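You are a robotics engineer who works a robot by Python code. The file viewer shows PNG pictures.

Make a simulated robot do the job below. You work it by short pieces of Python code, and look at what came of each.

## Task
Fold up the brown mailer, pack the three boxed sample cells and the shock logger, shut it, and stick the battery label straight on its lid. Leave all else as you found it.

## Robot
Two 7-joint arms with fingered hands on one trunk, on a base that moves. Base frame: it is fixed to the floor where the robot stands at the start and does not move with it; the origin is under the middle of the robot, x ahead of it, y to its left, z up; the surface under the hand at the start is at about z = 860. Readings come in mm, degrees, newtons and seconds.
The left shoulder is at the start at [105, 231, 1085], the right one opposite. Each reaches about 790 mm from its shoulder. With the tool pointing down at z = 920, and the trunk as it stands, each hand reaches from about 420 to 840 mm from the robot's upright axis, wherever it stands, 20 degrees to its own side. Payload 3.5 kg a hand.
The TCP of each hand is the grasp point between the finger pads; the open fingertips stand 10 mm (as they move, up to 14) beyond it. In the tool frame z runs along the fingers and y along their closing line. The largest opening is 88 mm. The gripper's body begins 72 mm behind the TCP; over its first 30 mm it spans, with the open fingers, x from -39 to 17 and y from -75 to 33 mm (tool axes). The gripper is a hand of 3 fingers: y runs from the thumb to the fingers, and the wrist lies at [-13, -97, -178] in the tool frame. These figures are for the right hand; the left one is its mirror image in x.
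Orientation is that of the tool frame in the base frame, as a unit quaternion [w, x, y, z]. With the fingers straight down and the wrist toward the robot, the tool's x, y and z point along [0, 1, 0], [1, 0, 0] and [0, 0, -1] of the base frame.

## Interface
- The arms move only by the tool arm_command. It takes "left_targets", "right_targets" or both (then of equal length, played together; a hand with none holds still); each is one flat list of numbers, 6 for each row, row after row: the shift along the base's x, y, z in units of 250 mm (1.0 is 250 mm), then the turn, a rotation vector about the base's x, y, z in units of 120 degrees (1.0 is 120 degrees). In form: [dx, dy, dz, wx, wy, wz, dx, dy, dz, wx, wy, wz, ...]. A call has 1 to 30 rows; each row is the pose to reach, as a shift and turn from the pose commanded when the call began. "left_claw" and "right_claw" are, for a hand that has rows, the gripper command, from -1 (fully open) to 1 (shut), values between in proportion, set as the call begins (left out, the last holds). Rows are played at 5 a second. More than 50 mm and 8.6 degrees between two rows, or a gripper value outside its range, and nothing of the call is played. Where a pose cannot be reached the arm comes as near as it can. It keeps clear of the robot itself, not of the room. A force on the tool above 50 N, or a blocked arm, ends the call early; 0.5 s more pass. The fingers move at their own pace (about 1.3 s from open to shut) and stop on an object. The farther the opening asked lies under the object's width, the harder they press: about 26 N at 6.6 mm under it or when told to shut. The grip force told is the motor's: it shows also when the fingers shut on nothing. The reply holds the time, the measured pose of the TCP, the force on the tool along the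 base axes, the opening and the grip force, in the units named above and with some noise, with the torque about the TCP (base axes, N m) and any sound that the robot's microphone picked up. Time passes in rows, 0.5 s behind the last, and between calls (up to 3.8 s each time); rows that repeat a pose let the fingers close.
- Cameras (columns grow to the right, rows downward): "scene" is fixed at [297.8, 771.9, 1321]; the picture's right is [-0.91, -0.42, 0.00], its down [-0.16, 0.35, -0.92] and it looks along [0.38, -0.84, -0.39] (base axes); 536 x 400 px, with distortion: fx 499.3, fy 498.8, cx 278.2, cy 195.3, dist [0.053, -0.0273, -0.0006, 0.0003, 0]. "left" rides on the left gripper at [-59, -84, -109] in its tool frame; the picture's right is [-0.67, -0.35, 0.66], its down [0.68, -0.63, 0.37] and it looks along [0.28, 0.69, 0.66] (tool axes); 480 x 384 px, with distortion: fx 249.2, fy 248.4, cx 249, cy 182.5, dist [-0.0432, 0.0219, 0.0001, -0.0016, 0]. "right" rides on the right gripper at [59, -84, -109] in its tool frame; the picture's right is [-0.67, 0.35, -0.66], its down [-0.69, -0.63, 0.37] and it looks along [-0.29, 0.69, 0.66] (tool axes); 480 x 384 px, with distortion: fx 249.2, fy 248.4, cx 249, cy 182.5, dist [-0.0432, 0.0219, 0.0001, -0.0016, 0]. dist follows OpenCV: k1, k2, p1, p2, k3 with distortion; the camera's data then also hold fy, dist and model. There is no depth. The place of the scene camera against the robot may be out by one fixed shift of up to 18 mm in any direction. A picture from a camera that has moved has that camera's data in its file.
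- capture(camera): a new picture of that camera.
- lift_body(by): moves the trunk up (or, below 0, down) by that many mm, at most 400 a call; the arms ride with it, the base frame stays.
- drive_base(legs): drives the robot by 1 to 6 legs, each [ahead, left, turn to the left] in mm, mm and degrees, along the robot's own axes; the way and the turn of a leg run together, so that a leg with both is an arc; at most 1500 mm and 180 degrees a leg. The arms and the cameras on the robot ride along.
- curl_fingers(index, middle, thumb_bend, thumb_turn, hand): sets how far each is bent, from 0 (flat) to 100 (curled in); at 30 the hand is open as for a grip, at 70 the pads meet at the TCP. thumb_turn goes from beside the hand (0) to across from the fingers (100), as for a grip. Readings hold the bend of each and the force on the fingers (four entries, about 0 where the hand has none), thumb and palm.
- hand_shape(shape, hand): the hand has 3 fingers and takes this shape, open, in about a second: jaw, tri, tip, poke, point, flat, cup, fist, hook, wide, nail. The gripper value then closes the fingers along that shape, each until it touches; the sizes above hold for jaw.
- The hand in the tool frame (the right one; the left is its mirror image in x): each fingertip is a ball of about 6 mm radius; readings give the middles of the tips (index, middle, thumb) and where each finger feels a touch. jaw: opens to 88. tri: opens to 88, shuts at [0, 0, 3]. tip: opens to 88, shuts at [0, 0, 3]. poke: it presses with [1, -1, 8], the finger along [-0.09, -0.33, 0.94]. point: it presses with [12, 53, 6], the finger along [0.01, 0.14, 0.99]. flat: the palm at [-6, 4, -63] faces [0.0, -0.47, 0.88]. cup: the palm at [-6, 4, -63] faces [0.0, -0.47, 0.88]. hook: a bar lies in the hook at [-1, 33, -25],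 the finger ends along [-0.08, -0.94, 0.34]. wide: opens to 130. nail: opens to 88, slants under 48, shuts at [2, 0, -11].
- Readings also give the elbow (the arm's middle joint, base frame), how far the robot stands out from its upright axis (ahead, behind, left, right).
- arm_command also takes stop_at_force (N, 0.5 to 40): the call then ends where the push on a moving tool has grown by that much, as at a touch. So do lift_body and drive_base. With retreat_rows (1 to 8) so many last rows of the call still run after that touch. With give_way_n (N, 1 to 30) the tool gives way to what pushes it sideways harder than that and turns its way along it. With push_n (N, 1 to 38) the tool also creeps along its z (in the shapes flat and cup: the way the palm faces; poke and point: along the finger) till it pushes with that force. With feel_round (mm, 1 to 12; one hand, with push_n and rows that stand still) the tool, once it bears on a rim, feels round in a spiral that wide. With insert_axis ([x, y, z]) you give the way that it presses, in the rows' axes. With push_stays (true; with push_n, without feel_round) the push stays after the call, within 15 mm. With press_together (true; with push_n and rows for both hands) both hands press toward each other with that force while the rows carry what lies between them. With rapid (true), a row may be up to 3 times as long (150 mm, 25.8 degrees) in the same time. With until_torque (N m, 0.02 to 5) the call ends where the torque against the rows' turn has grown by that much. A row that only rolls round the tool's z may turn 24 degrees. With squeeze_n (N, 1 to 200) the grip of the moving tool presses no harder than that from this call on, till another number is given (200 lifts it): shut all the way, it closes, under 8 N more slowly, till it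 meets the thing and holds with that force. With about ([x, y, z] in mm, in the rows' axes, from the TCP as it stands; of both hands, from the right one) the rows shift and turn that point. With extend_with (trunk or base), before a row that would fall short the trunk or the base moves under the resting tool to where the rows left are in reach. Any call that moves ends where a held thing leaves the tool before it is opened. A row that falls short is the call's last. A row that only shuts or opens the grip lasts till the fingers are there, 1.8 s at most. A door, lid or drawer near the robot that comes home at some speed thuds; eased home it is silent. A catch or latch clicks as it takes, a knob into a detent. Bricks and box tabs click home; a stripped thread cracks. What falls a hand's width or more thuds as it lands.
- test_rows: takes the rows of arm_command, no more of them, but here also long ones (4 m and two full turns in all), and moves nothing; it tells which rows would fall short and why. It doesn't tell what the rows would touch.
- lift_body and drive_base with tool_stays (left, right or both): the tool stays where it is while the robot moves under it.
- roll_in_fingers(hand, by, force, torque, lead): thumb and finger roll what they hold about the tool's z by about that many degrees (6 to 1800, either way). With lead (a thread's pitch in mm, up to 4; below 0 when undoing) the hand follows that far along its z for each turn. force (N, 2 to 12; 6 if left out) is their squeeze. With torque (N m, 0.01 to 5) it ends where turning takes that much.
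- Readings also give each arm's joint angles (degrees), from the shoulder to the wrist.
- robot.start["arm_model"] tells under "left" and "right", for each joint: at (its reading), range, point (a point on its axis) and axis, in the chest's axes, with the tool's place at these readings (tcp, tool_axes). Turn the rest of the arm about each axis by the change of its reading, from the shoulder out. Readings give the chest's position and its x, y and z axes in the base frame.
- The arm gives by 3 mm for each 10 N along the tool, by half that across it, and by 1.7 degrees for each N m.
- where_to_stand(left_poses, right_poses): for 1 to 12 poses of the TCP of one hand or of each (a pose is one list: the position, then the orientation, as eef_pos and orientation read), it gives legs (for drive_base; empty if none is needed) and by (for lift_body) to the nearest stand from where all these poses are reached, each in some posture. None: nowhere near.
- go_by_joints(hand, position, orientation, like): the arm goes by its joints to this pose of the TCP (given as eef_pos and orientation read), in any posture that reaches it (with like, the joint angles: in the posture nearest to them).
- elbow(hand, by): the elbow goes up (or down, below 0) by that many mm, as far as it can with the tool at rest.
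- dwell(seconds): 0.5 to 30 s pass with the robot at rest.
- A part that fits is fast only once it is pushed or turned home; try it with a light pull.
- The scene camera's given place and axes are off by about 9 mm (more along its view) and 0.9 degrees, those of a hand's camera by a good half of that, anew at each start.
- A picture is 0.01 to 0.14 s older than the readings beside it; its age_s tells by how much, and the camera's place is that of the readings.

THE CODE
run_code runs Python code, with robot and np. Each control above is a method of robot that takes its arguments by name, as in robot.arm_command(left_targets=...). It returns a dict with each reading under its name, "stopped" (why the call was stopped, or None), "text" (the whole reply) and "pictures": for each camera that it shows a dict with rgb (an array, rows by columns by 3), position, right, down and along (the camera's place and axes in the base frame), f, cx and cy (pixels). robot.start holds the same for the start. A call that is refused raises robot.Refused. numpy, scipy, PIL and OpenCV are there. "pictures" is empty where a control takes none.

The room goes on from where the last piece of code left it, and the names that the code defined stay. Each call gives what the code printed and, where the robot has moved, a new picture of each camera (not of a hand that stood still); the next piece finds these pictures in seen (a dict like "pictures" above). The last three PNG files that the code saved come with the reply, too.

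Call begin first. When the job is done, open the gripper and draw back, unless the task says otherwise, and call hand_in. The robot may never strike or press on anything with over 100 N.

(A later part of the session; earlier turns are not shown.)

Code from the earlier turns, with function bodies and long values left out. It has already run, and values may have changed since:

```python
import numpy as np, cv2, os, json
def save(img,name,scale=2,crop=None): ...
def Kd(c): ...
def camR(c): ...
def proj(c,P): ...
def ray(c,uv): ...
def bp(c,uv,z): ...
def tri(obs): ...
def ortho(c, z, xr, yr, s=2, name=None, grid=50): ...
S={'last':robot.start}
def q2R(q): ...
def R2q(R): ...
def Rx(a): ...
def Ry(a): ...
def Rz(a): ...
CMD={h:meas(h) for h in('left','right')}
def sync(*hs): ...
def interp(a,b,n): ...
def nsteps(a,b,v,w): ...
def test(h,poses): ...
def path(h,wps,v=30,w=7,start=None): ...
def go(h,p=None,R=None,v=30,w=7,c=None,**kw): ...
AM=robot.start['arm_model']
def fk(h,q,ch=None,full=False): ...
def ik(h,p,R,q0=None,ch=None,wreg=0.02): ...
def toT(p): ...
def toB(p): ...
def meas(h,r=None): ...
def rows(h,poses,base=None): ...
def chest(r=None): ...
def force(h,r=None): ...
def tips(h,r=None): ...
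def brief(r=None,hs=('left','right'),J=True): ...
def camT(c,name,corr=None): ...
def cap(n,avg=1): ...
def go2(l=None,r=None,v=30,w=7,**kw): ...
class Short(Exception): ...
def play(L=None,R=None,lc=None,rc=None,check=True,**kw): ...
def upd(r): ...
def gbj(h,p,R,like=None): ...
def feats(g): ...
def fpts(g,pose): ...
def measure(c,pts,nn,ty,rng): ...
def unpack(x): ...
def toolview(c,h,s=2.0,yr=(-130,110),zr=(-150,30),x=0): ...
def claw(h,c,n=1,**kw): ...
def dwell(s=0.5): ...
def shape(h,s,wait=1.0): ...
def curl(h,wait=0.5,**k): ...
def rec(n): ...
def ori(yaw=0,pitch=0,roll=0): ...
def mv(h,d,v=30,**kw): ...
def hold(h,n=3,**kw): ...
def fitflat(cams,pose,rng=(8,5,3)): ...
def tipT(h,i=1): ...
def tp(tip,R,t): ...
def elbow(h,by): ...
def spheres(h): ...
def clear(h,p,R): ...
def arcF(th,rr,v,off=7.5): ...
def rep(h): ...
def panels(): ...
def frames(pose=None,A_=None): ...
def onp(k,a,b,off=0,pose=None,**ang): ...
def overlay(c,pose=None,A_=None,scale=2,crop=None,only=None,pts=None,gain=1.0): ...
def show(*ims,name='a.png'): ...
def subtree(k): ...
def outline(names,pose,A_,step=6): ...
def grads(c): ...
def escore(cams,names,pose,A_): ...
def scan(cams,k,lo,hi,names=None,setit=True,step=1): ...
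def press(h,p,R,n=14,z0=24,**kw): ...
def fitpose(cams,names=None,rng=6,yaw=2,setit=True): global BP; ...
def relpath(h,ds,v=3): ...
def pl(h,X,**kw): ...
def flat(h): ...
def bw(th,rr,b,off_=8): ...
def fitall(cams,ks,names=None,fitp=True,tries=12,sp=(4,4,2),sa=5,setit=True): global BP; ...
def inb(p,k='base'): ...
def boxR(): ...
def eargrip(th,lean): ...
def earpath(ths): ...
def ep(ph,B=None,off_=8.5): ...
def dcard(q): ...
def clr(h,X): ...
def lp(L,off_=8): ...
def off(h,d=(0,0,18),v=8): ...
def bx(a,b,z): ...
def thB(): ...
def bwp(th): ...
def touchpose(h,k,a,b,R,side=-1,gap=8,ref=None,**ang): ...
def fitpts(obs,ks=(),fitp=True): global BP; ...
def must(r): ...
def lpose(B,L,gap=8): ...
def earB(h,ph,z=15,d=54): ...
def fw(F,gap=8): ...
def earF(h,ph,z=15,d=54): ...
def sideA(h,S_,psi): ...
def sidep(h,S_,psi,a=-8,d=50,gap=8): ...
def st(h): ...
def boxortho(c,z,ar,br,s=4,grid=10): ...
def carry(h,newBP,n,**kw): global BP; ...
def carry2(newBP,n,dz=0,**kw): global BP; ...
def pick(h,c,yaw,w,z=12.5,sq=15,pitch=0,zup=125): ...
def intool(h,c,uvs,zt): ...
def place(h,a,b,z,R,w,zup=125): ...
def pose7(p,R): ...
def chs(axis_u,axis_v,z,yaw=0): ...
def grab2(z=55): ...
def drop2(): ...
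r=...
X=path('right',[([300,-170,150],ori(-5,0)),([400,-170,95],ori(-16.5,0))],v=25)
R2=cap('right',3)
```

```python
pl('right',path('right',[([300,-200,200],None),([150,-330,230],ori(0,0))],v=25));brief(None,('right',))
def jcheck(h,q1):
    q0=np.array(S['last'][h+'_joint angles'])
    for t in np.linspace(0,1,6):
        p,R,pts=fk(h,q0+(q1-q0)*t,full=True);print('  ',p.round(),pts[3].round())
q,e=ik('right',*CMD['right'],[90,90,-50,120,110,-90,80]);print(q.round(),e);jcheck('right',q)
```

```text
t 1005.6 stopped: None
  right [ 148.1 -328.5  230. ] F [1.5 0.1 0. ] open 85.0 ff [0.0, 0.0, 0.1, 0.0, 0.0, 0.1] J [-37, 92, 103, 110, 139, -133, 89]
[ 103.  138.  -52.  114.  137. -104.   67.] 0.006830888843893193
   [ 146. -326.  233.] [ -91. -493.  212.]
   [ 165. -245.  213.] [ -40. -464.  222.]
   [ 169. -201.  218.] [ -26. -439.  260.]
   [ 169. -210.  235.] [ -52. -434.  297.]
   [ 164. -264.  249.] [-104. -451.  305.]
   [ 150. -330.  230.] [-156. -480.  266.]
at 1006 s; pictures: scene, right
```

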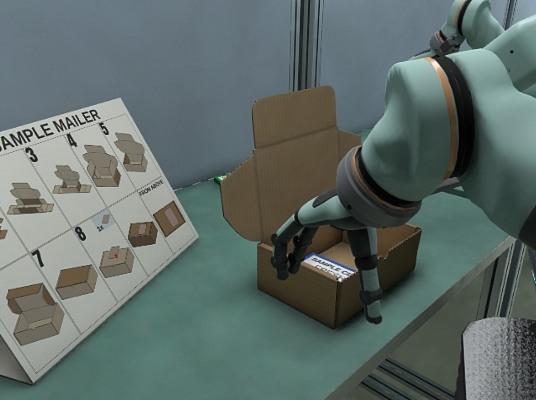

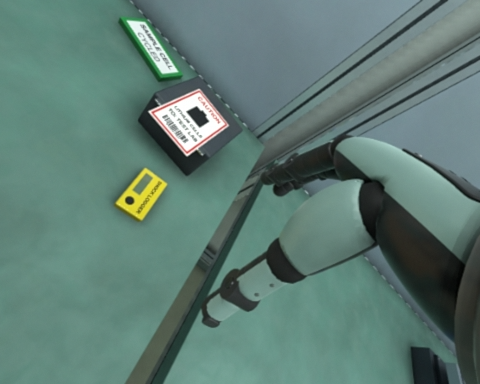

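```python
q,e=ik('right',np.array([290,-200,170.]),ori(-10,0),[100,80,-50,90,90,-95,80]);print(q.round(),e);jcheck('right',q)
R3=cap('right',3)
gbj('right',[290,-200,170],ori(-10,0),q);brief(None,('right',))
go('right',[420,-120,100],ori(-16.7,0),v=25)
pick('right',(476,-94.5),-16.7,52,zup=105)
cr=cap('right',2)
```

```text
[ 100.  100.  -55.  103.  114. -113.   98.] 0.007992465284318583
   [ 146. -326.  233.] [ -91. -493.  212.]
   [ 184. -294.  193.] [ -53. -479.  187.]
   [ 217. -253.  168.] [ -16. -458.  183.]
   [ 245. -217.  158.] [  11. -435.  195.]
   [ 269. -198.  160.] [  26. -417.  219.]
   [ 290. -200.  170.] [  27. -407.  246.]
t 1011.4 stopped: None
  right [ 290.  -200.5  171.5] F [ 0.1  0.  -0.6] open 85.0 ff [0.1, 0.0, 0.1, 0.1, 0.1, 0.1] J [98, 100, -51, 103, 115, -115, 99]
t 1020.6 stopped: None
  right [474.3 -95.   10.8] F [ 0.3 -0.2 -0.6] open 50.8 ff [7.8, 6.2, 0.0, 0.0, 13.8, 0.1] 
[[506.4, -100.1, 7.1], [501.7, -113.1, 6.9], [444.1, -84.5, 7.6]]
load [-0.07, 0.08, -1.42] [0.0, 0.03, -0.01] 50.4
at 1025 s; pictures: scene, right
```

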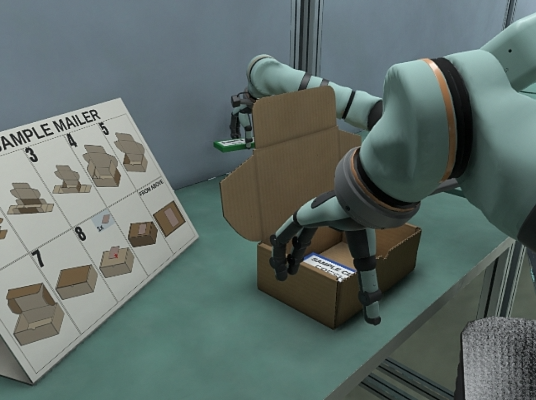

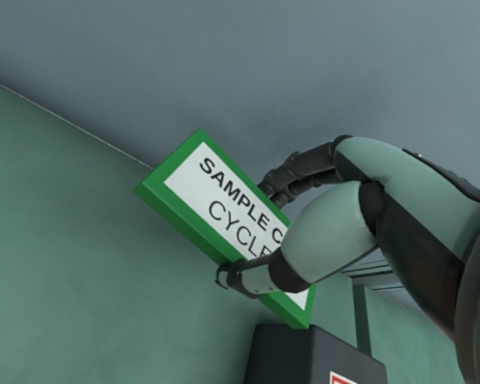

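```python
print(intool('right',cr,[(201,128),(141,183),(311,322)],-2).round(1))
pl('right',path('right',[([380,-140,135],None),([260,-190,135],ori(25,0))],v=20,w=5))
r=upd(robot.lift_body(by=110,tool_stays='both'));sync();brief(r)
pl('right',path('right',[([120,-200,135],ori(60,0)),([20,-110,135],ori(89,0))],v=20,w=5));dwell();sync();brief()
cr,cl=cap('right',2),cap('left',2)
print(fitall([cr],[],sp=(3,3,1),setit=False),fitall([cl],[],sp=(3,3,1),setit=False),fitall([cr,cl],[],sp=(3,3,1)))
show(overlay(cl,scale=1.6),overlay(cr,scale=1.6))
```

```text
[[ 63.4  26.4  -2. ]
 [ 64.6 -28.7  -2. ]
 [-65.2 -25.2  -2. ]]
!! right off by [-3.6 -2.6 -1.8] 0.4
t 1033.3 stopped: None
  left [-176.6  414.8  201.9] F [-0.2 -0.8  0.1] open 79.2 ff [0.0, 0.0, 0.0, 0.0, 0.0, 0.1] J [85, 120, -67, 132, 127, -58, 19]
  right [ 256.3 -192.9  132. ] F [ 1.   0.2 -1.7] open 50.5 ff [7.6, 6.8, 0.1, 0.1, 14.2, 0.0] J [68, 100, -60, 108, 97, -59, 51]
t 1038.0 stopped: None
  left [-177.2  415.   202.3] F [-0.4 -0.1  0.2] open 79.2 ff [0.0, 0.0, 0.1, 0.0, 0.0, 0.0] J [85, 120, -67, 132, 127, -58, 19]
  right [  21.4 -109.1  135.7] F [0.5 1.3 0. ] open 50.0 ff [7.9, 6.8, 0.1, 0.1, 14.5, 0.1] J [67, 110, -57, 141, 128, -48, -8]
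(array([ 11.3, 116.9,   2.5,   0.3]), {}, np.float64(0.39)) (array([ 13.8, 117.6,   2.5,   0.3]), {}, np.float64(0.21)) (array([1.160e+01, 1.175e+02, 2.500e+00, 1.000e-01]), {}, np.float64(0.6))
at 1038 s; pictures: scene, right, a.png
```

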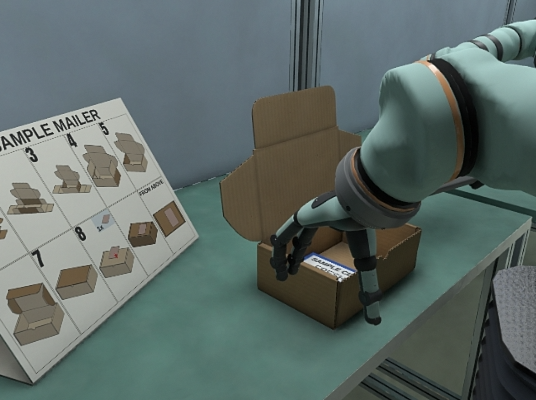

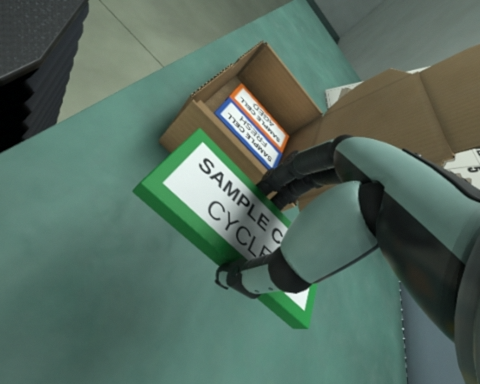

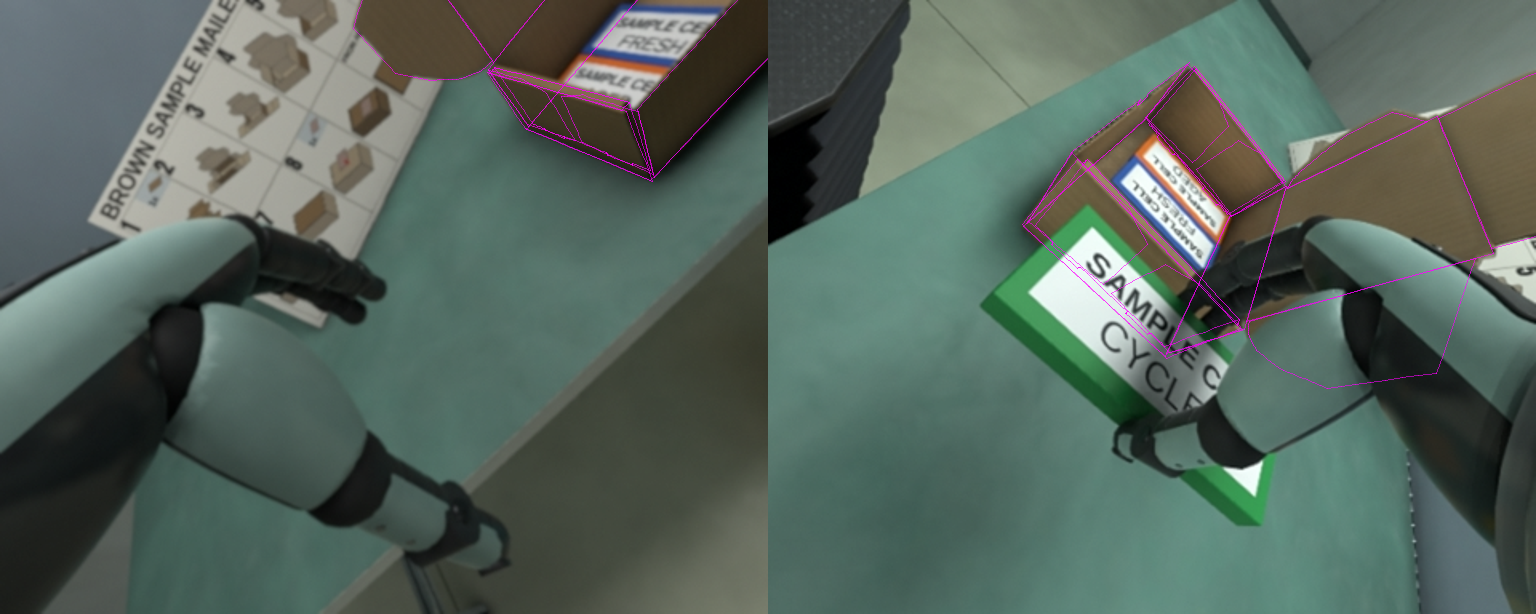

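```python
place('right',6,-62,14.0,boxR()@ori(90,0),57)
pl('right',path('right',[(bx(0,-170,140),ori(80,0))],v=20,w=6),lc=None,rc=-1)
cr=cap('right',2);show(boxortho(cr,16,(-85,85),(-120,120),3,20))
```

```text
STOPPED stopped in row 8 (right hand): the force on the tool changed by as much as was asked; the commanded pose now lies on the row's line, as far along as the tool got
right [[2.4, -30.5, 13.5], [15.5, -31.7, 15.0], [7.2, -94.4, 14.7]] F [ 0.4 -0.6 -1.1] [7.5, 7.4, 0.1, 0.0, 14.5, 0.1] [47.0, 47.0, 48.0, 100.0] []
t 1052.7 stopped: None
right [[2.7, -23.5, 12.1], [16.2, -21.7, 14.2], [7.0, -100.9, 14.2]] F [ 0.5 -0.3  0.1] [0.0, 0.0, 0.1, 0.0, 0.2, 0.1] [40.0, 39.0, 39.0, 99.0] []
at 1057 s; pictures: scene, right, a.png
```

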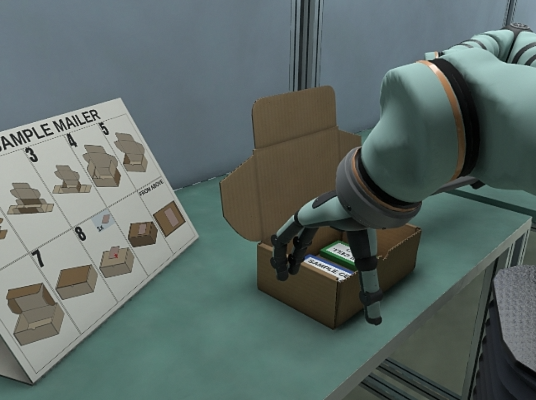

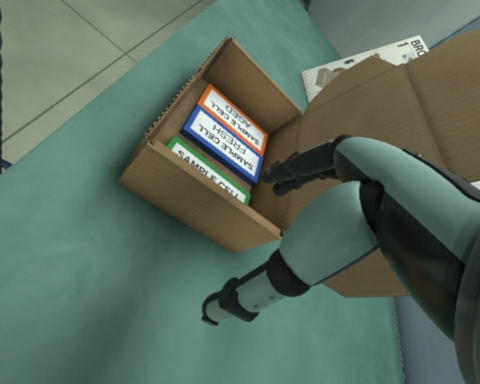

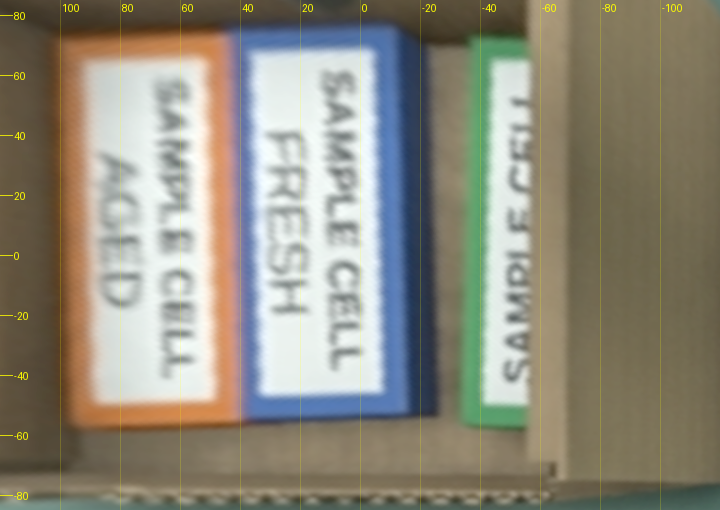

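```python
pl('right',path('right',[([110,-230,130],ori(70,0)),([205,-345,95],ori(92,0))],v=25,w=6));dwell();sync()
cr=cap('right',3);ortho(cr,13,(170,350),(-340,-190),3.5,'a.png',grid=20);brief(None,('right',))
```

```text
t 1064.5 stopped: None
  right [ 206.  -347.2   96.7] F [-1.3 -0.  -1. ] open 81.1 ff [0.0, 0.1, 0.0, 0.1, 0.0, 0.0] J [15, 75, 17, 76, 148, -121, -30]
  >> taken
at 1065 s; pictures: scene, right, a.png
```

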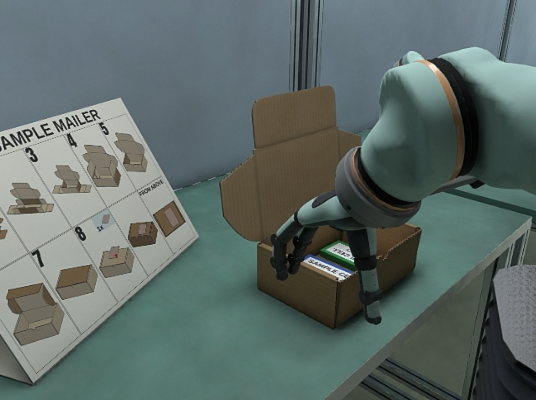

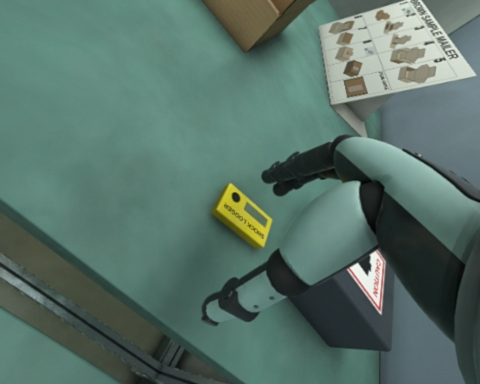

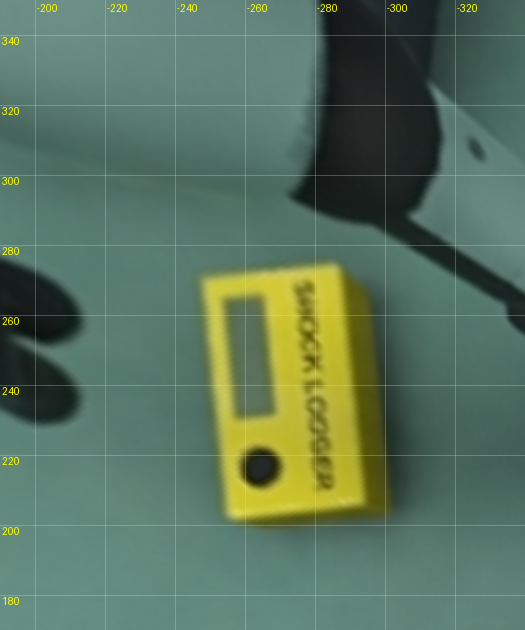

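```python
pick('right',(237,-270.5),95.8,39,sq=10,zup=110)
pl('right',path('right',[([130,-220,135],ori(88,0)),(bx(5,-200,135),ori(88,0))],v=18,w=5))
place('right',6,12,27,boxR()@ori(90,0),44)
pl('right',path('right',[(bx(0,-60,150),ori(85,0))],v=20,w=6),rc=-1);dwell()
cr=cap('right',3);print(fitall([cr],[],sp=(1,1,.5)));show(boxortho(cr,16,(-85,85),(-120,120),3,20))
```

```text
t 1075.8 stopped: None
  right [ 235.9 -270.5   13.1] F [-0.5 -0.2  0.5] open 0.0 ff [0.0, 0.0, 0.0, 0.0, 0.0, 0.1] 
[[229.8, -270.3, 9.8], [246.0, -269.7, 10.6], [236.3, -273.7, 10.7]]
load [0.0, 0.01, 0.09] [0.01, -0.03, 0.01] 0.0
STOPPED stopped in row 10 (right hand): the force on the tool changed by as much as was asked; the commanded pose now lies on the row's line, as far along as the tool got
right [[-0.1, 12.3, 21.1], [16.2, 11.3, 21.9], [6.1, 8.2, 22.0]] F [ 0.9 -1.   0.9] [0.0, 0.1, 0.0, 0.0, 0.0, 0.0] [71.0, 72.0, 70.0, 100.0] []
t 1097.0 stopped: None
right [[1.6, 43.4, 22.0], [15.9, 43.1, 20.7], [6.3, -21.9, 23.3]] F [-0.9  0.5  2.9] [0.1, 2.5, 0.0, 0.0, 0.1, 0.0] [46.0, 47.0, 47.0, 100.0] []
(array([ 1.250e+01,  1.158e+02,  2.500e+00, -1.000e-01]), {}, np.float64(0.34))
at 1101 s; pictures: scene, right, a.png
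```

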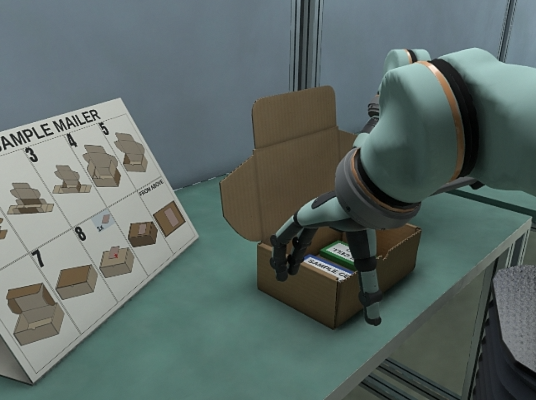

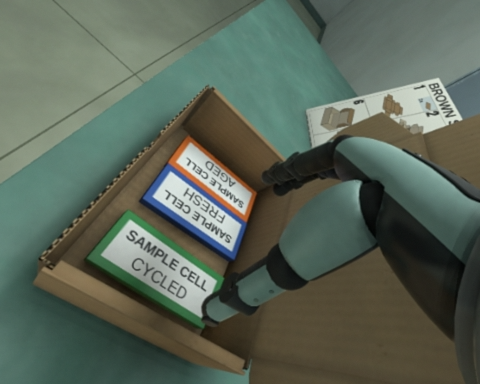

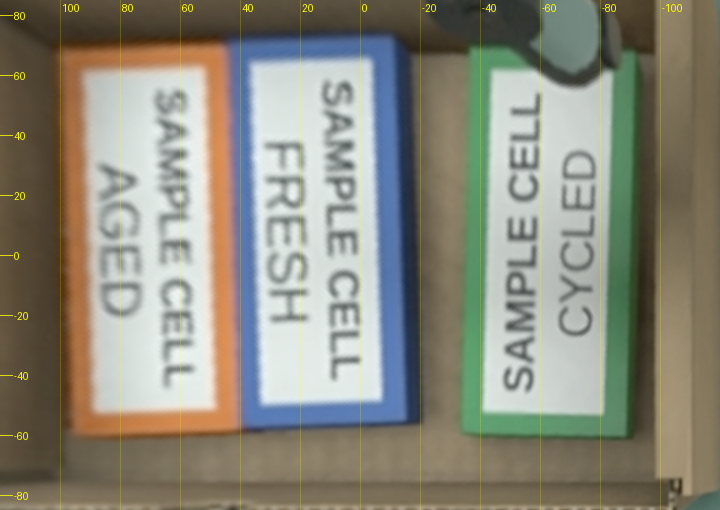

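```python
pl('right',path('right',[(bx(0,-200,150),ori(80,0)),([110,-260,140],ori(70,0)),([170,-345,120],ori(85,0))],v=25,w=6));dwell();sync()
cr=cap('right',3);ortho(cr,13,(120,350),(-380,-150),3,'a.png',grid=20)
```

```text
at 1109 s; pictures: scene, right, a.png
```

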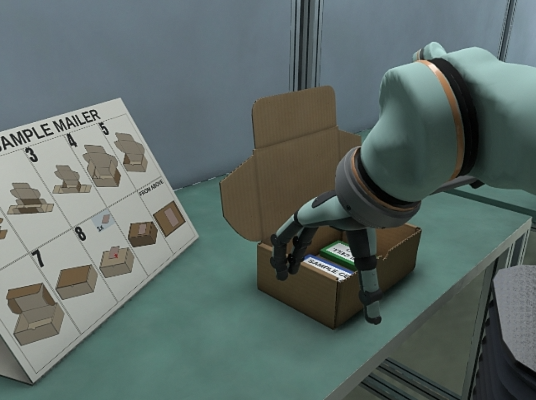

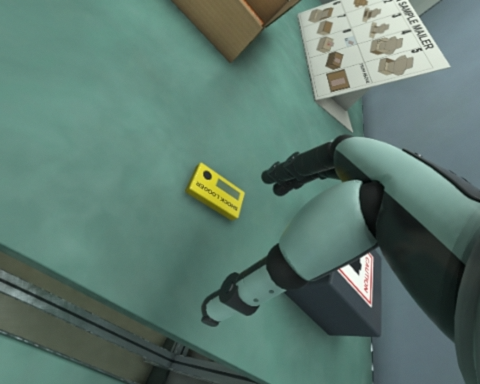

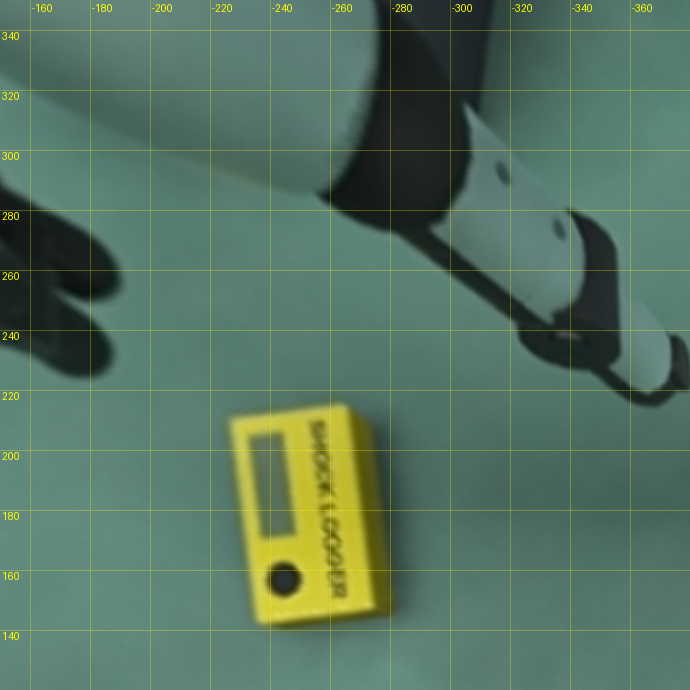

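```python
R=ori(97.3,0);c=(179,-250.5)
go('right',[c[0],c[1],50],R,c=-0.5);dwell(1);sync('right');print(S['last']['right_fingertips'],toT(S['last']['right_elbow']))
i1=cap('right',2)
go('right',[c[0],c[1],24],R,v=10);must(go('right',[c[0],c[1],11.5],R,v=3,stop_at_force=3));dwell();print(tips('right').round(1))
i2=cap('right',2);show(overlay(i1,only=[],scale=1.6,pts=[[c[0],c[1],13]]),overlay(i2,only=[],scale=1.6,pts=[[c[0],c[1],13]]))
```

```text
[[5.1, 39.5, 4.6], [-9.1, 38.7, 2.7], [0.8, -39.9, 2.8]] [ -52.59358088 -443.76120296  145.9       ]
[[ 169.1 -210.9    6.6]
 [ 183.3 -209.9    8.5]
 [ 183.2 -289.1    8.6]]
at 1117 s; pictures: scene, right, a.png
```

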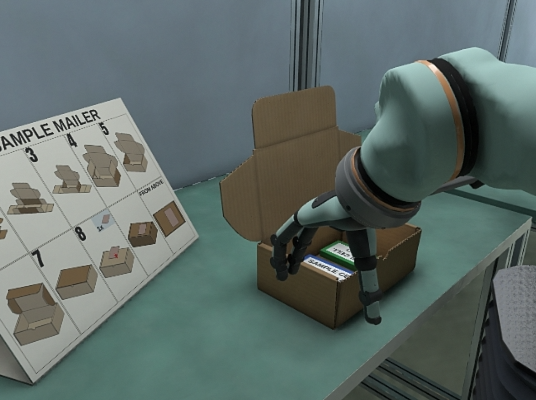

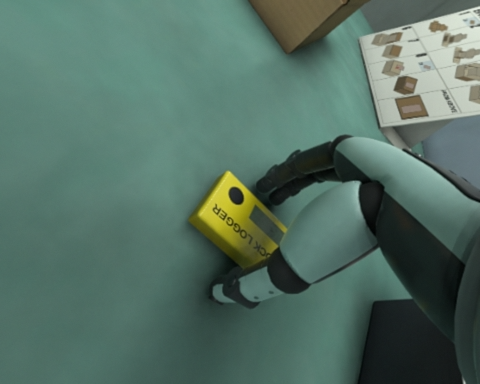

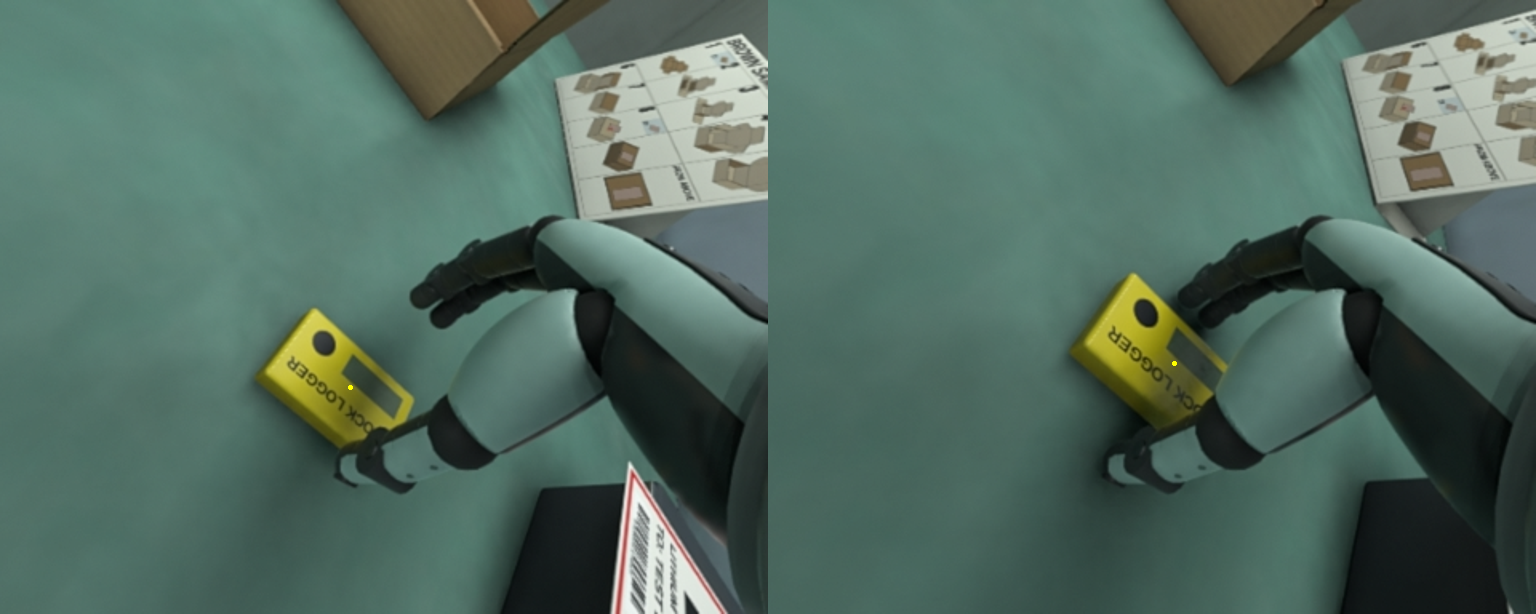

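```python
for op in(50,41,30):
    r=claw('right',1-2*op/88,6,squeeze_n=6);print(r['right_opening'],r['right_finger forces'],tips('right').round(1).tolist());brief(r,())
    if op==41 and r['right_opening']<30:break
i1=cap('right',2)
r=mv('right',[0,0,8],v=3);r=dwell(1);print(r['right_opening'],r['right_finger forces'],r['right_mean force'])
i2=cap('right',2);show(overlay(i1,only=[],scale=1.6),overlay(i2,only=[],scale=1.6))
```

```text
50.3 [0.1, 0.0, 0.0, 0.1, 0.0, 0.0] [[170.2, -219.1, 6.7], [184.2, -217.3, 7.2], [183.1, -280.3, 8.1]]
t 1120.7 stopped: None
40.7 [0.0, 0.1, 0.0, 0.0, 0.0, 0.0] [[171.0, -224.1, 7.2], [184.6, -222.7, 8.5], [182.0, -275.6, 8.8]]
t 1122.3 stopped: None
34.0 [3.4, 2.3, 0.0, 0.0, 5.6, 0.1] [[171.7, -227.1, 7.1], [184.1, -225.0, 7.5], [182.1, -273.6, 8.2]]
t 1124.1 stopped: None
34.1 [3.5, 2.2, 0.0, 0.1, 5.8, 0.0] [0.18, -0.03, -0.54]
at 1126 s; pictures: scene, right, a.png
```

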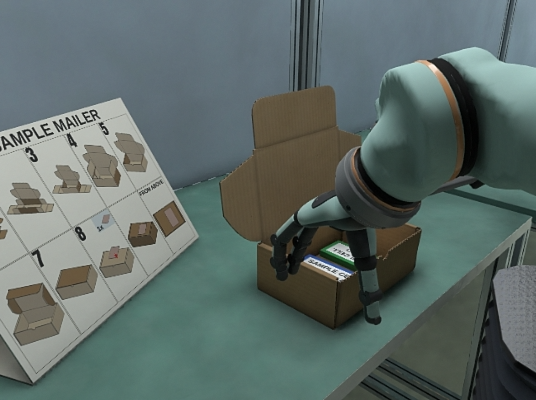

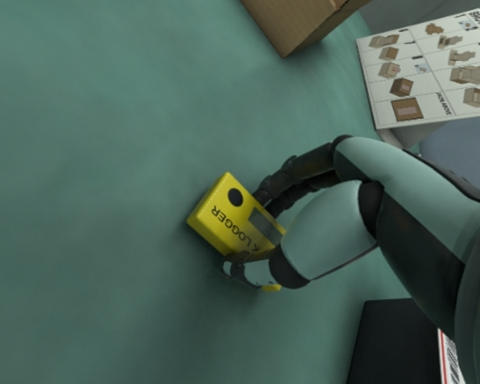

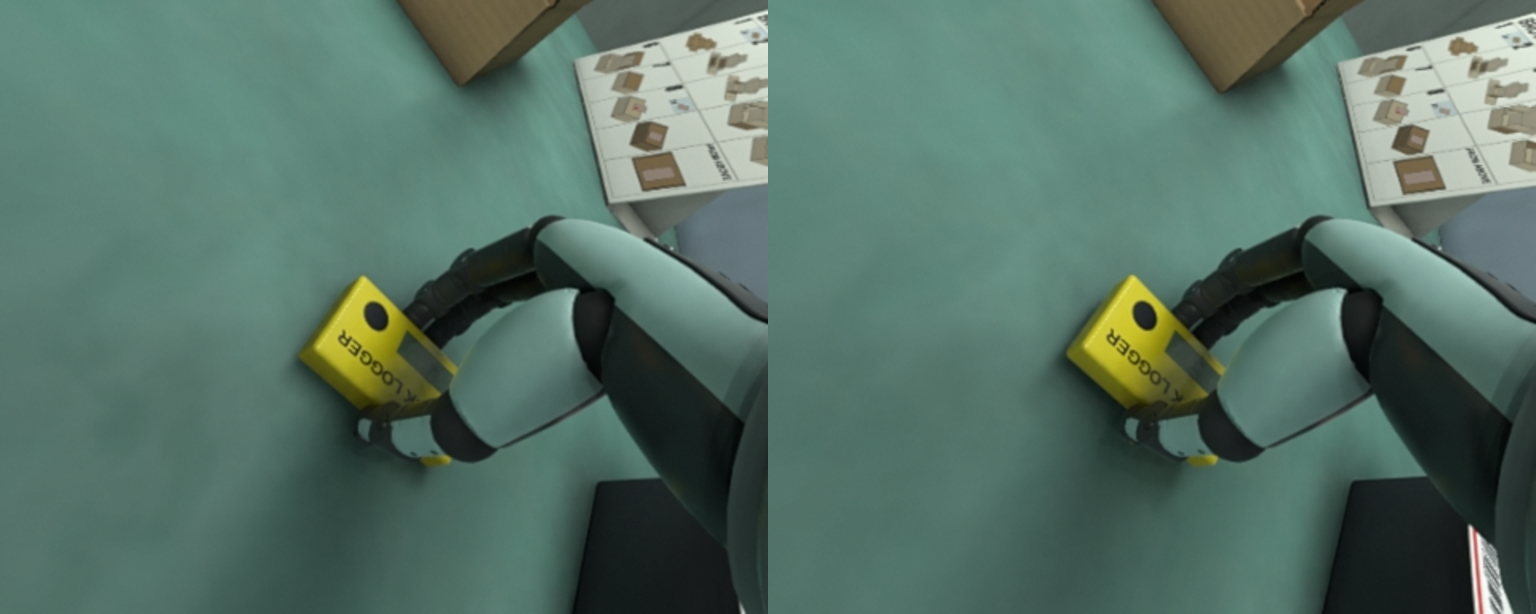

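```python
mv('right',[0,0,100],v=12);assert S['last']['right_opening']>28
pl('right',path('right',[([110,-200,130],ori(92,0)),(bx(5,-200,130),ori(90,0))],v=15,w=4));assert S['last']['right_opening']>28
place('right',6,12,27.5,boxR()@ori(90,0),42)
pl('right',path('right',[(bx(0,-50,150),ori(85,0))],v=20,w=6),rc=-1);dwell()
cr=cap('right',3);print(fitall([cr],[],sp=(1,1,.5)));show(boxortho(cr,16,(-85,85),(-120,120),3,20))
```

```text
STOPPED stopped in row 10 (right hand): the force on the tool changed by as much as was asked; the commanded pose now lies on the row's line, as far along as the tool got
right [[0.8, 35.5, 21.9], [14.3, 35.4, 23.8], [5.5, -11.9, 23.0]] F [0.6 1.  1.1] [3.7, 2.3, 0.0, 0.0, 5.7, 0.0] [54.0, 54.0, 54.0, 100.0] []
t 1147.7 stopped: None
right [[0.7, 43.2, 22.5], [14.3, 43.8, 22.9], [5.4, -19.8, 23.2]] F [ 0.3 -0.1  0.4] [0.0, 0.0, 0.1, 0.0, 0.0, 0.0] [47.0, 47.0, 48.0, 100.0] []
(array([ 13.3, 114.8,   2.5,   0.5]), {}, np.float64(0.34))
at 1152 s; pictures: scene, right, a.png
```

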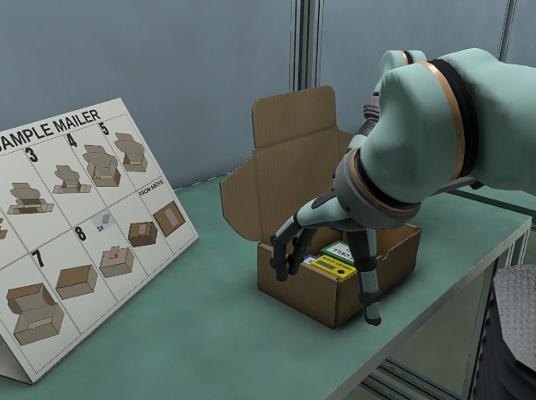

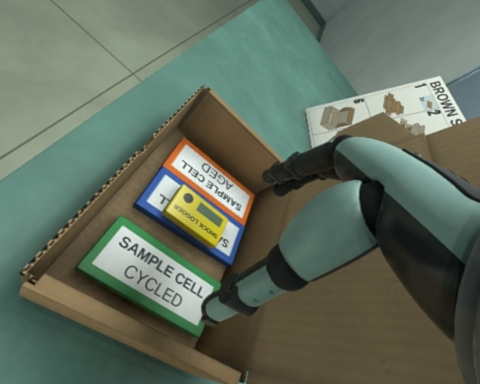

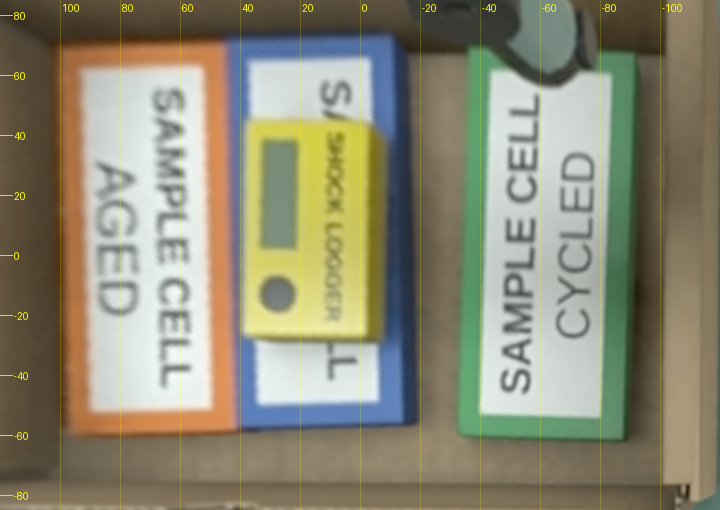

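```python
import inspect
cs=cap('scene',3);cl=cap('left');cr=cap('right')
show(overlay(cs,scale=2),name='a.png')
show(overlay(cl,scale=1.6),overlay(cr,scale=1.6),name='b.png')
print(S['last']['text'])
```

```text
taken
at 1154 s; pictures: a.png, b.png
```

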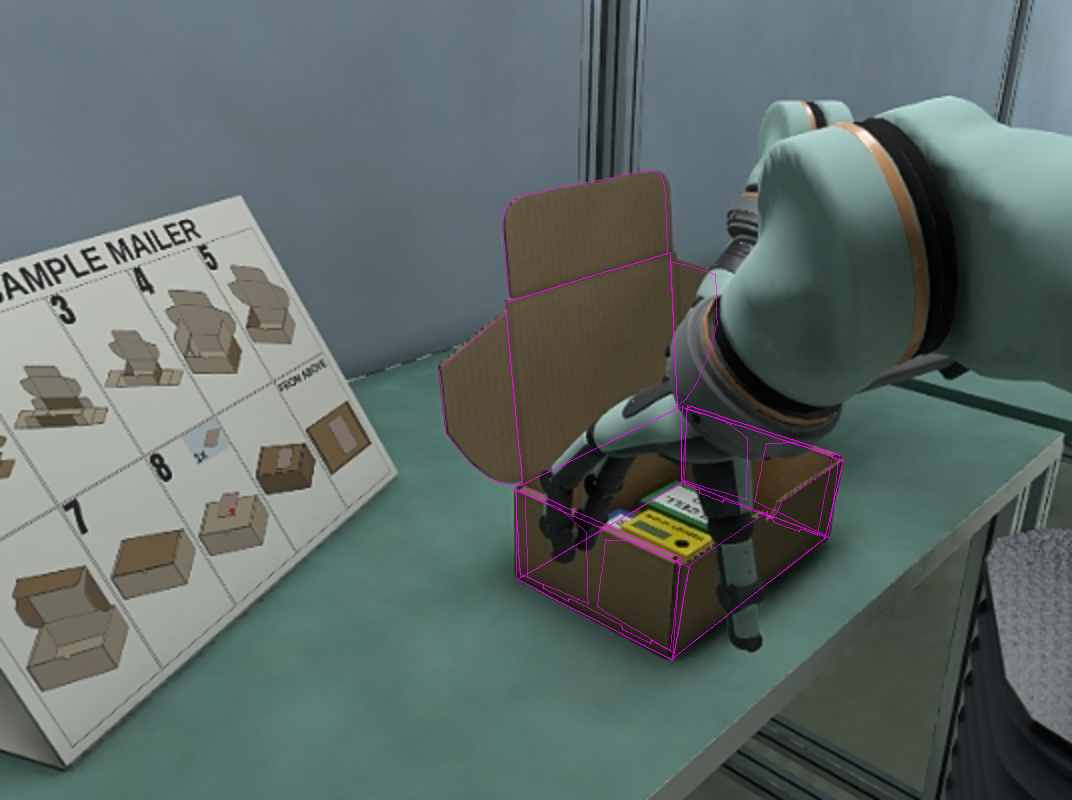

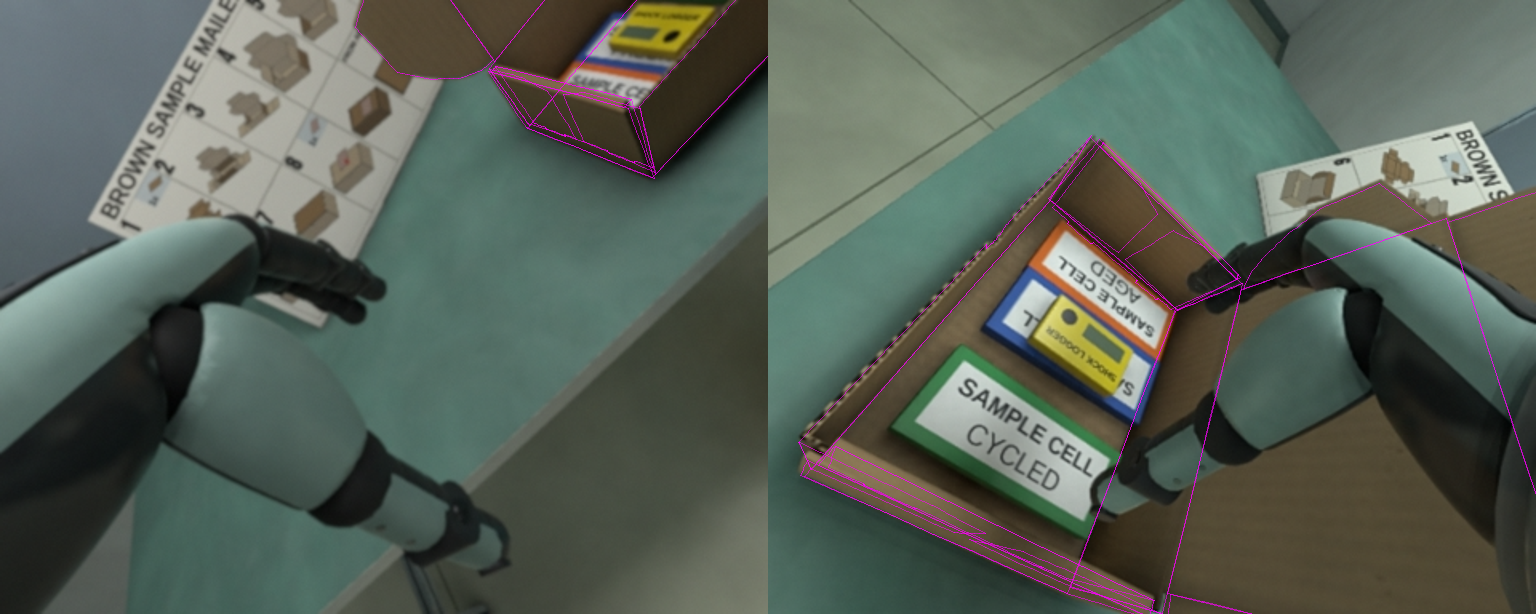

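```python
X=path('right',[(bx(-30,-70,185),None),(np.array([-130,-150,200.]),ori(45,-20))])
print(clr('right',X))
r=pl('right',X);brief()
print(r['text'])
print(chest())
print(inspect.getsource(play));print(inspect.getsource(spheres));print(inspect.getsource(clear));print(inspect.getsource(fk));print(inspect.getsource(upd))
print(AM['left']['range'],AM['right']['range'])
```

```text
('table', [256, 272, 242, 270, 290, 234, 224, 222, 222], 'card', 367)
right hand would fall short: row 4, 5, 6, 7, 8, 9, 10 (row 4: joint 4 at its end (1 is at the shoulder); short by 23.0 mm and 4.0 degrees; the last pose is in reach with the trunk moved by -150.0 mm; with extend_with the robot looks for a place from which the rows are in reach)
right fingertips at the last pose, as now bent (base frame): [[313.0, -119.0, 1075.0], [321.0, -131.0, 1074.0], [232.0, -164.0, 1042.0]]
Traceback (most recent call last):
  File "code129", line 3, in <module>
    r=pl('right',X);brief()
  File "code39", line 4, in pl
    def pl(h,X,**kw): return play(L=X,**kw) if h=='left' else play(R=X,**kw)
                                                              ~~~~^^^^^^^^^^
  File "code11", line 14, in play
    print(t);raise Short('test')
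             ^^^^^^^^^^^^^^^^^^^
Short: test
at 1156 s; pictures: scene
```

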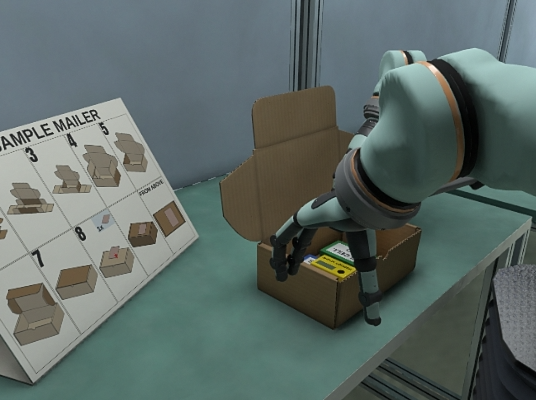

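```python
X=path('right',[(bx(-25,-80,190),None)])
r=pl('right',X)
print(r['text'])
print(chest())
print(AM['left']['range'],AM['right']['range'])
```

```text
time: 1159.1
left_eef_pos: [411.7, 404.2, 1062.8]
left_orientation: [0.001, 0.836, 0.548, -0.005]
left_contact_force: [-0.2, -0.1, -0.3]
left_torque: [0.01, 0.03, 0.02]
left_opening: 79.2
left_gripper_force: 0.0
left_shape: jaw
left_bend: [31.0, 30.0, 34.0, 98.0]
left_finger forces: [0.1, 0.0, 0.0, 0.0, 0.0, 0.0]
left_fingertips: [[-4.9, 50.5, 2.3], [9.6, 50.0, 2.7], [0.5, -50.9, 0.0]]
left_joint angles: [84.6, 120.1, -67.1, 132.1, 125.9, -57.1, 19.3]
left_elbow: [60.0, 561.6, 1251.5]
right_eef_pos: [445.0, -8.3, 1051.7]
right_orientation: [0.001, 0.209, 0.978, 0.002]
right_contact_force: [0.2, 0.7, 0.2]
right_torque: [0.01, 0.01, 0.0]
right_opening: 83.3
right_gripper_force: 0.0
right_shape: jaw
right_bend: [30.0, 30.0, 33.0, 97.0]
right_finger forces: [0.0, 0.1, 0.1, 0.1, 0.0, 0.0]
right_fingertips: [[5.1, 48.5, 1.9], [-9.2, 50.0, 4.3], [0.3, -49.9, 1.0]]
right_joint angles: [68.1, 57.9, -29.5, 134.7, 115.0, -100.2, 57.3]
right_elbow: [411.5, -358.4, 1097.7]
right joints allow a turn about the tool's z of: [140.0, -80.0]
trunk travel left (down, up): [-213.0, 242.0]
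robot x, y, heading: [64.0, 40.9, 6.3]
stands out: [453.0, 257.0, 593.0, 507.0]
chest position: [81.1, 40.8, 1135.5]
chest axes: [[0.9817, 0.1094, -0.1557], [-0.1109, 0.9938, -0.0006], [0.1547, 0.0178, 0.9878]]
(array([-372.07257656,  -36.69942469,  275.5       ]), array([[ 8.93335431e-01, -4.26829996e-01,  1.40593675e-01],
       [ 4.21491468e-01,  9.04297188e-01,  6.69503440e-02],
       [-1.55700000e-01, -6.00000000e-04,  9.87800000e-01]]))
[[-66.0, 170.0], [-23.0, 147.0], [-147.0, 147.0], [2.0, 144.0], [-164.0, 164.0], [-164.0, 164.0], [-172.0, 172.0]] [[-66.0, 170.0], [-23.0, 147.0], [-147.0, 147.0], [2.0, 144.0], [-164.0, 164.0], [-164.0, 164.0], [-172.0, 172.0]]
at 1159 s; pictures: scene, right
```

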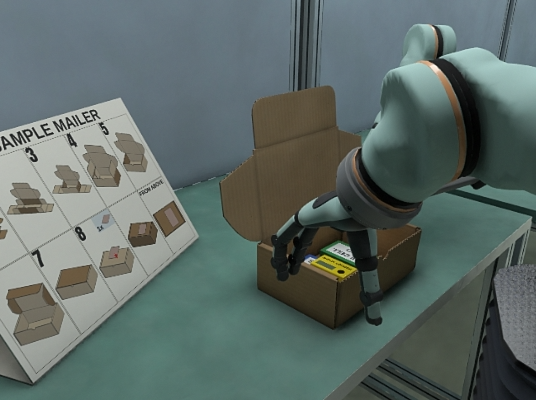

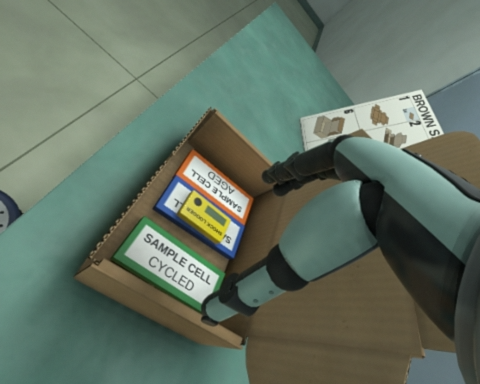

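```python
def stand():
    x,y,hd=S['last']['robot x, y, heading'];return toT([x,y,860])[:2],hd+18.9
def drive(*tg):
    p,hd=stand();legs=[]
    for u,v,h2 in tg:
        d=Rz(-hd)@np.array([u-p[0],v-p[1],0.]);legs.append([float(d[0]),float(d[1]),float(h2-hd)]);p=np.array([u,v]);hd=h2
    r=upd(robot.drive_base(legs=legs));dwell();sync();print(r['stopped'],stand());return r
print(stand())
p,hd=stand()
drive((-520,p[1],hd),(-520,p[1],0))
brief();print(toT(S['last']['left_elbow']),toT(S['last']['right_elbow']))
```

```text
(array([-388.28302794,  -42.14380401]), 25.2)
None (array([-526.75640195,  -43.04640523]), -0.9000000000000021)
t 1164.3 stopped: None
  left [-126.   276.4  201.9] F [ 0.6  0.3 -0.2] open 79.2 ff [0.0, 0.0, 0.0, 0.0, 0.1, 0.0] J [85, 120, -67, 132, 126, -57, 19]
  right [-145.4 -137.3  189.6] F [-0.3  0.3  0. ] open 83.3 ff [0.0, 0.1, 0.0, 0.1, 0.0, 0.0] J [68, 58, -30, 135, 115, -100, 57]
[-458.06771517  471.01869211  390.9       ] [-223.92009057 -480.22264945  238.1       ]
at 1164 s; pictures: scene, right, left
```

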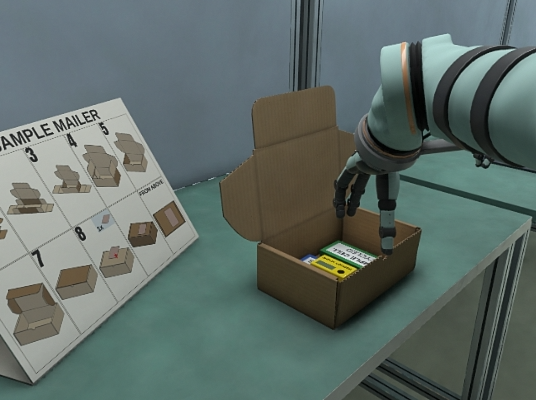

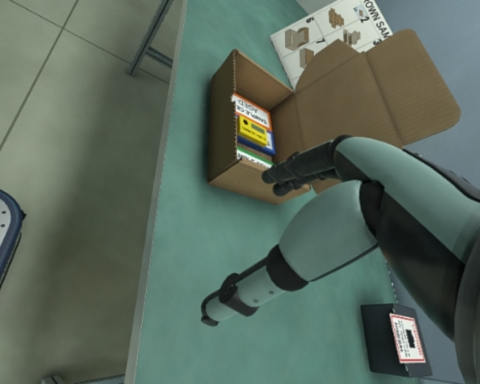

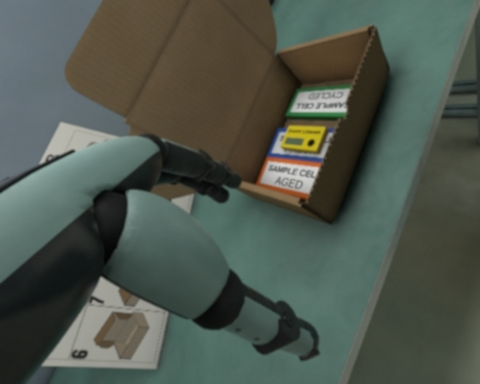

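```python
print(np.round(CMD['left'][1],2),np.round(CMD['right'][1],2))
go2(([-50,160,200],ori(-30,-45)),([-50,-200,220],ori(30,-45)),v=25,w=6)
brief();print(toT(S['last']['left_elbow']),toT(S['last']['right_elbow']))
```

```text
[[ 0.51  0.86 -0.01]
 [ 0.86 -0.51 -0.  ]
 [-0.   -0.01 -1.  ]] [[-0.85  0.52 -0.  ]
 [ 0.52  0.85  0.  ]
 [ 0.    0.   -1.  ]]
t 1168.7 stopped: None
  left [-52.  160.1 200.5] F [0.3 0.2 0.2] open 79.2 ff [0.1, 0.0, 0.0, 0.1, 0.0, 0.0] J [79, 105, -82, 144, -14, -34, 127]
  right [ -49.4 -201.6  220.2] F [ 0.8 -0.9 -0.3] open 83.3 ff [0.0, 0.0, 0.1, 0.1, 0.0, 0.0] J [29, 43, -1, 142, 59, -73, 44]
[-383.04340348  477.25669304  362.        ] [-329.78652769 -477.57170787   71.6       ]
at 1169 s; pictures: scene, right, left
```

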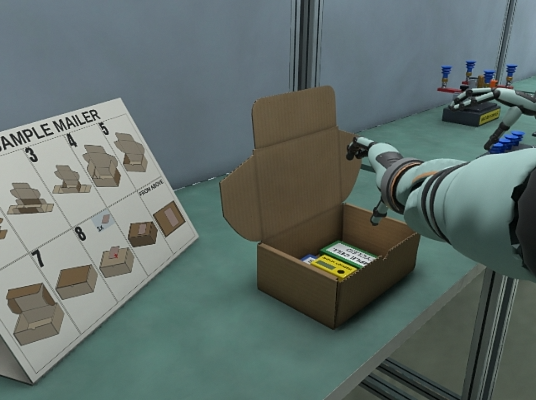

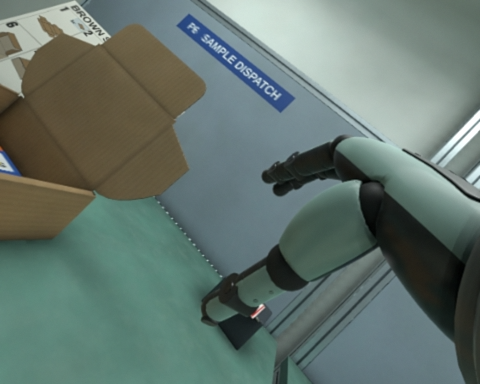

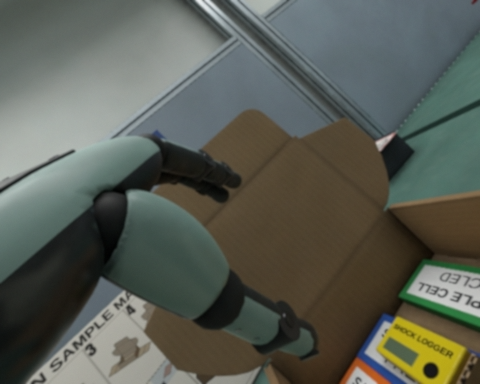

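```python
p,hd=stand();drive((-620,p[1],0))
go2(([-60,190,210],ori(-20,-45)),([-60,-220,230],ori(20,-45)),v=25,w=6)
elbow('left',-200);sync()
drive((-620,115,0))
brief();print(toT(S['last']['left_elbow']),toT(S['last']['right_elbow']));print(fk('left',S['last']['left_joint angles'],full=True)[2][0],chest()[0])
```

```text
None (array([-611.66876847,  -46.64501767]), 0.29999999999999716)
elbow left [-429.  445.  150.] [ 31.  61.  -8. 126.  46. -52.  52.]
None (array([-618.17868294,  112.52806741]), -0.20000000000000284)
t 1179.1 stopped: None
  left [-62.5 344.3 208.7] F [-0.1 -0.  -1.4] open 79.2 ff [0.0, 0.0, 0.0, 0.0, 0.1, 0.0] J [31, 61, -8, 126, 46, -52, 53]
  right [-69.  -62.7 228.6] F [-0.7  0.6  0.3] open 83.3 ff [0.1, 0.1, 0.0, 0.0, 0.0, 0.0] J [38, 39, -4, 130, 49, -76, 46]
[-430.90263877  603.45837131  144.8       ] [-387.12478682 -290.03351432   82.7       ]
[-564.55825291  290.82065981  269.91268   ] [-601.51218049  116.33170988  275.4       ]
at 1179 s; pictures: scene, right, left
```

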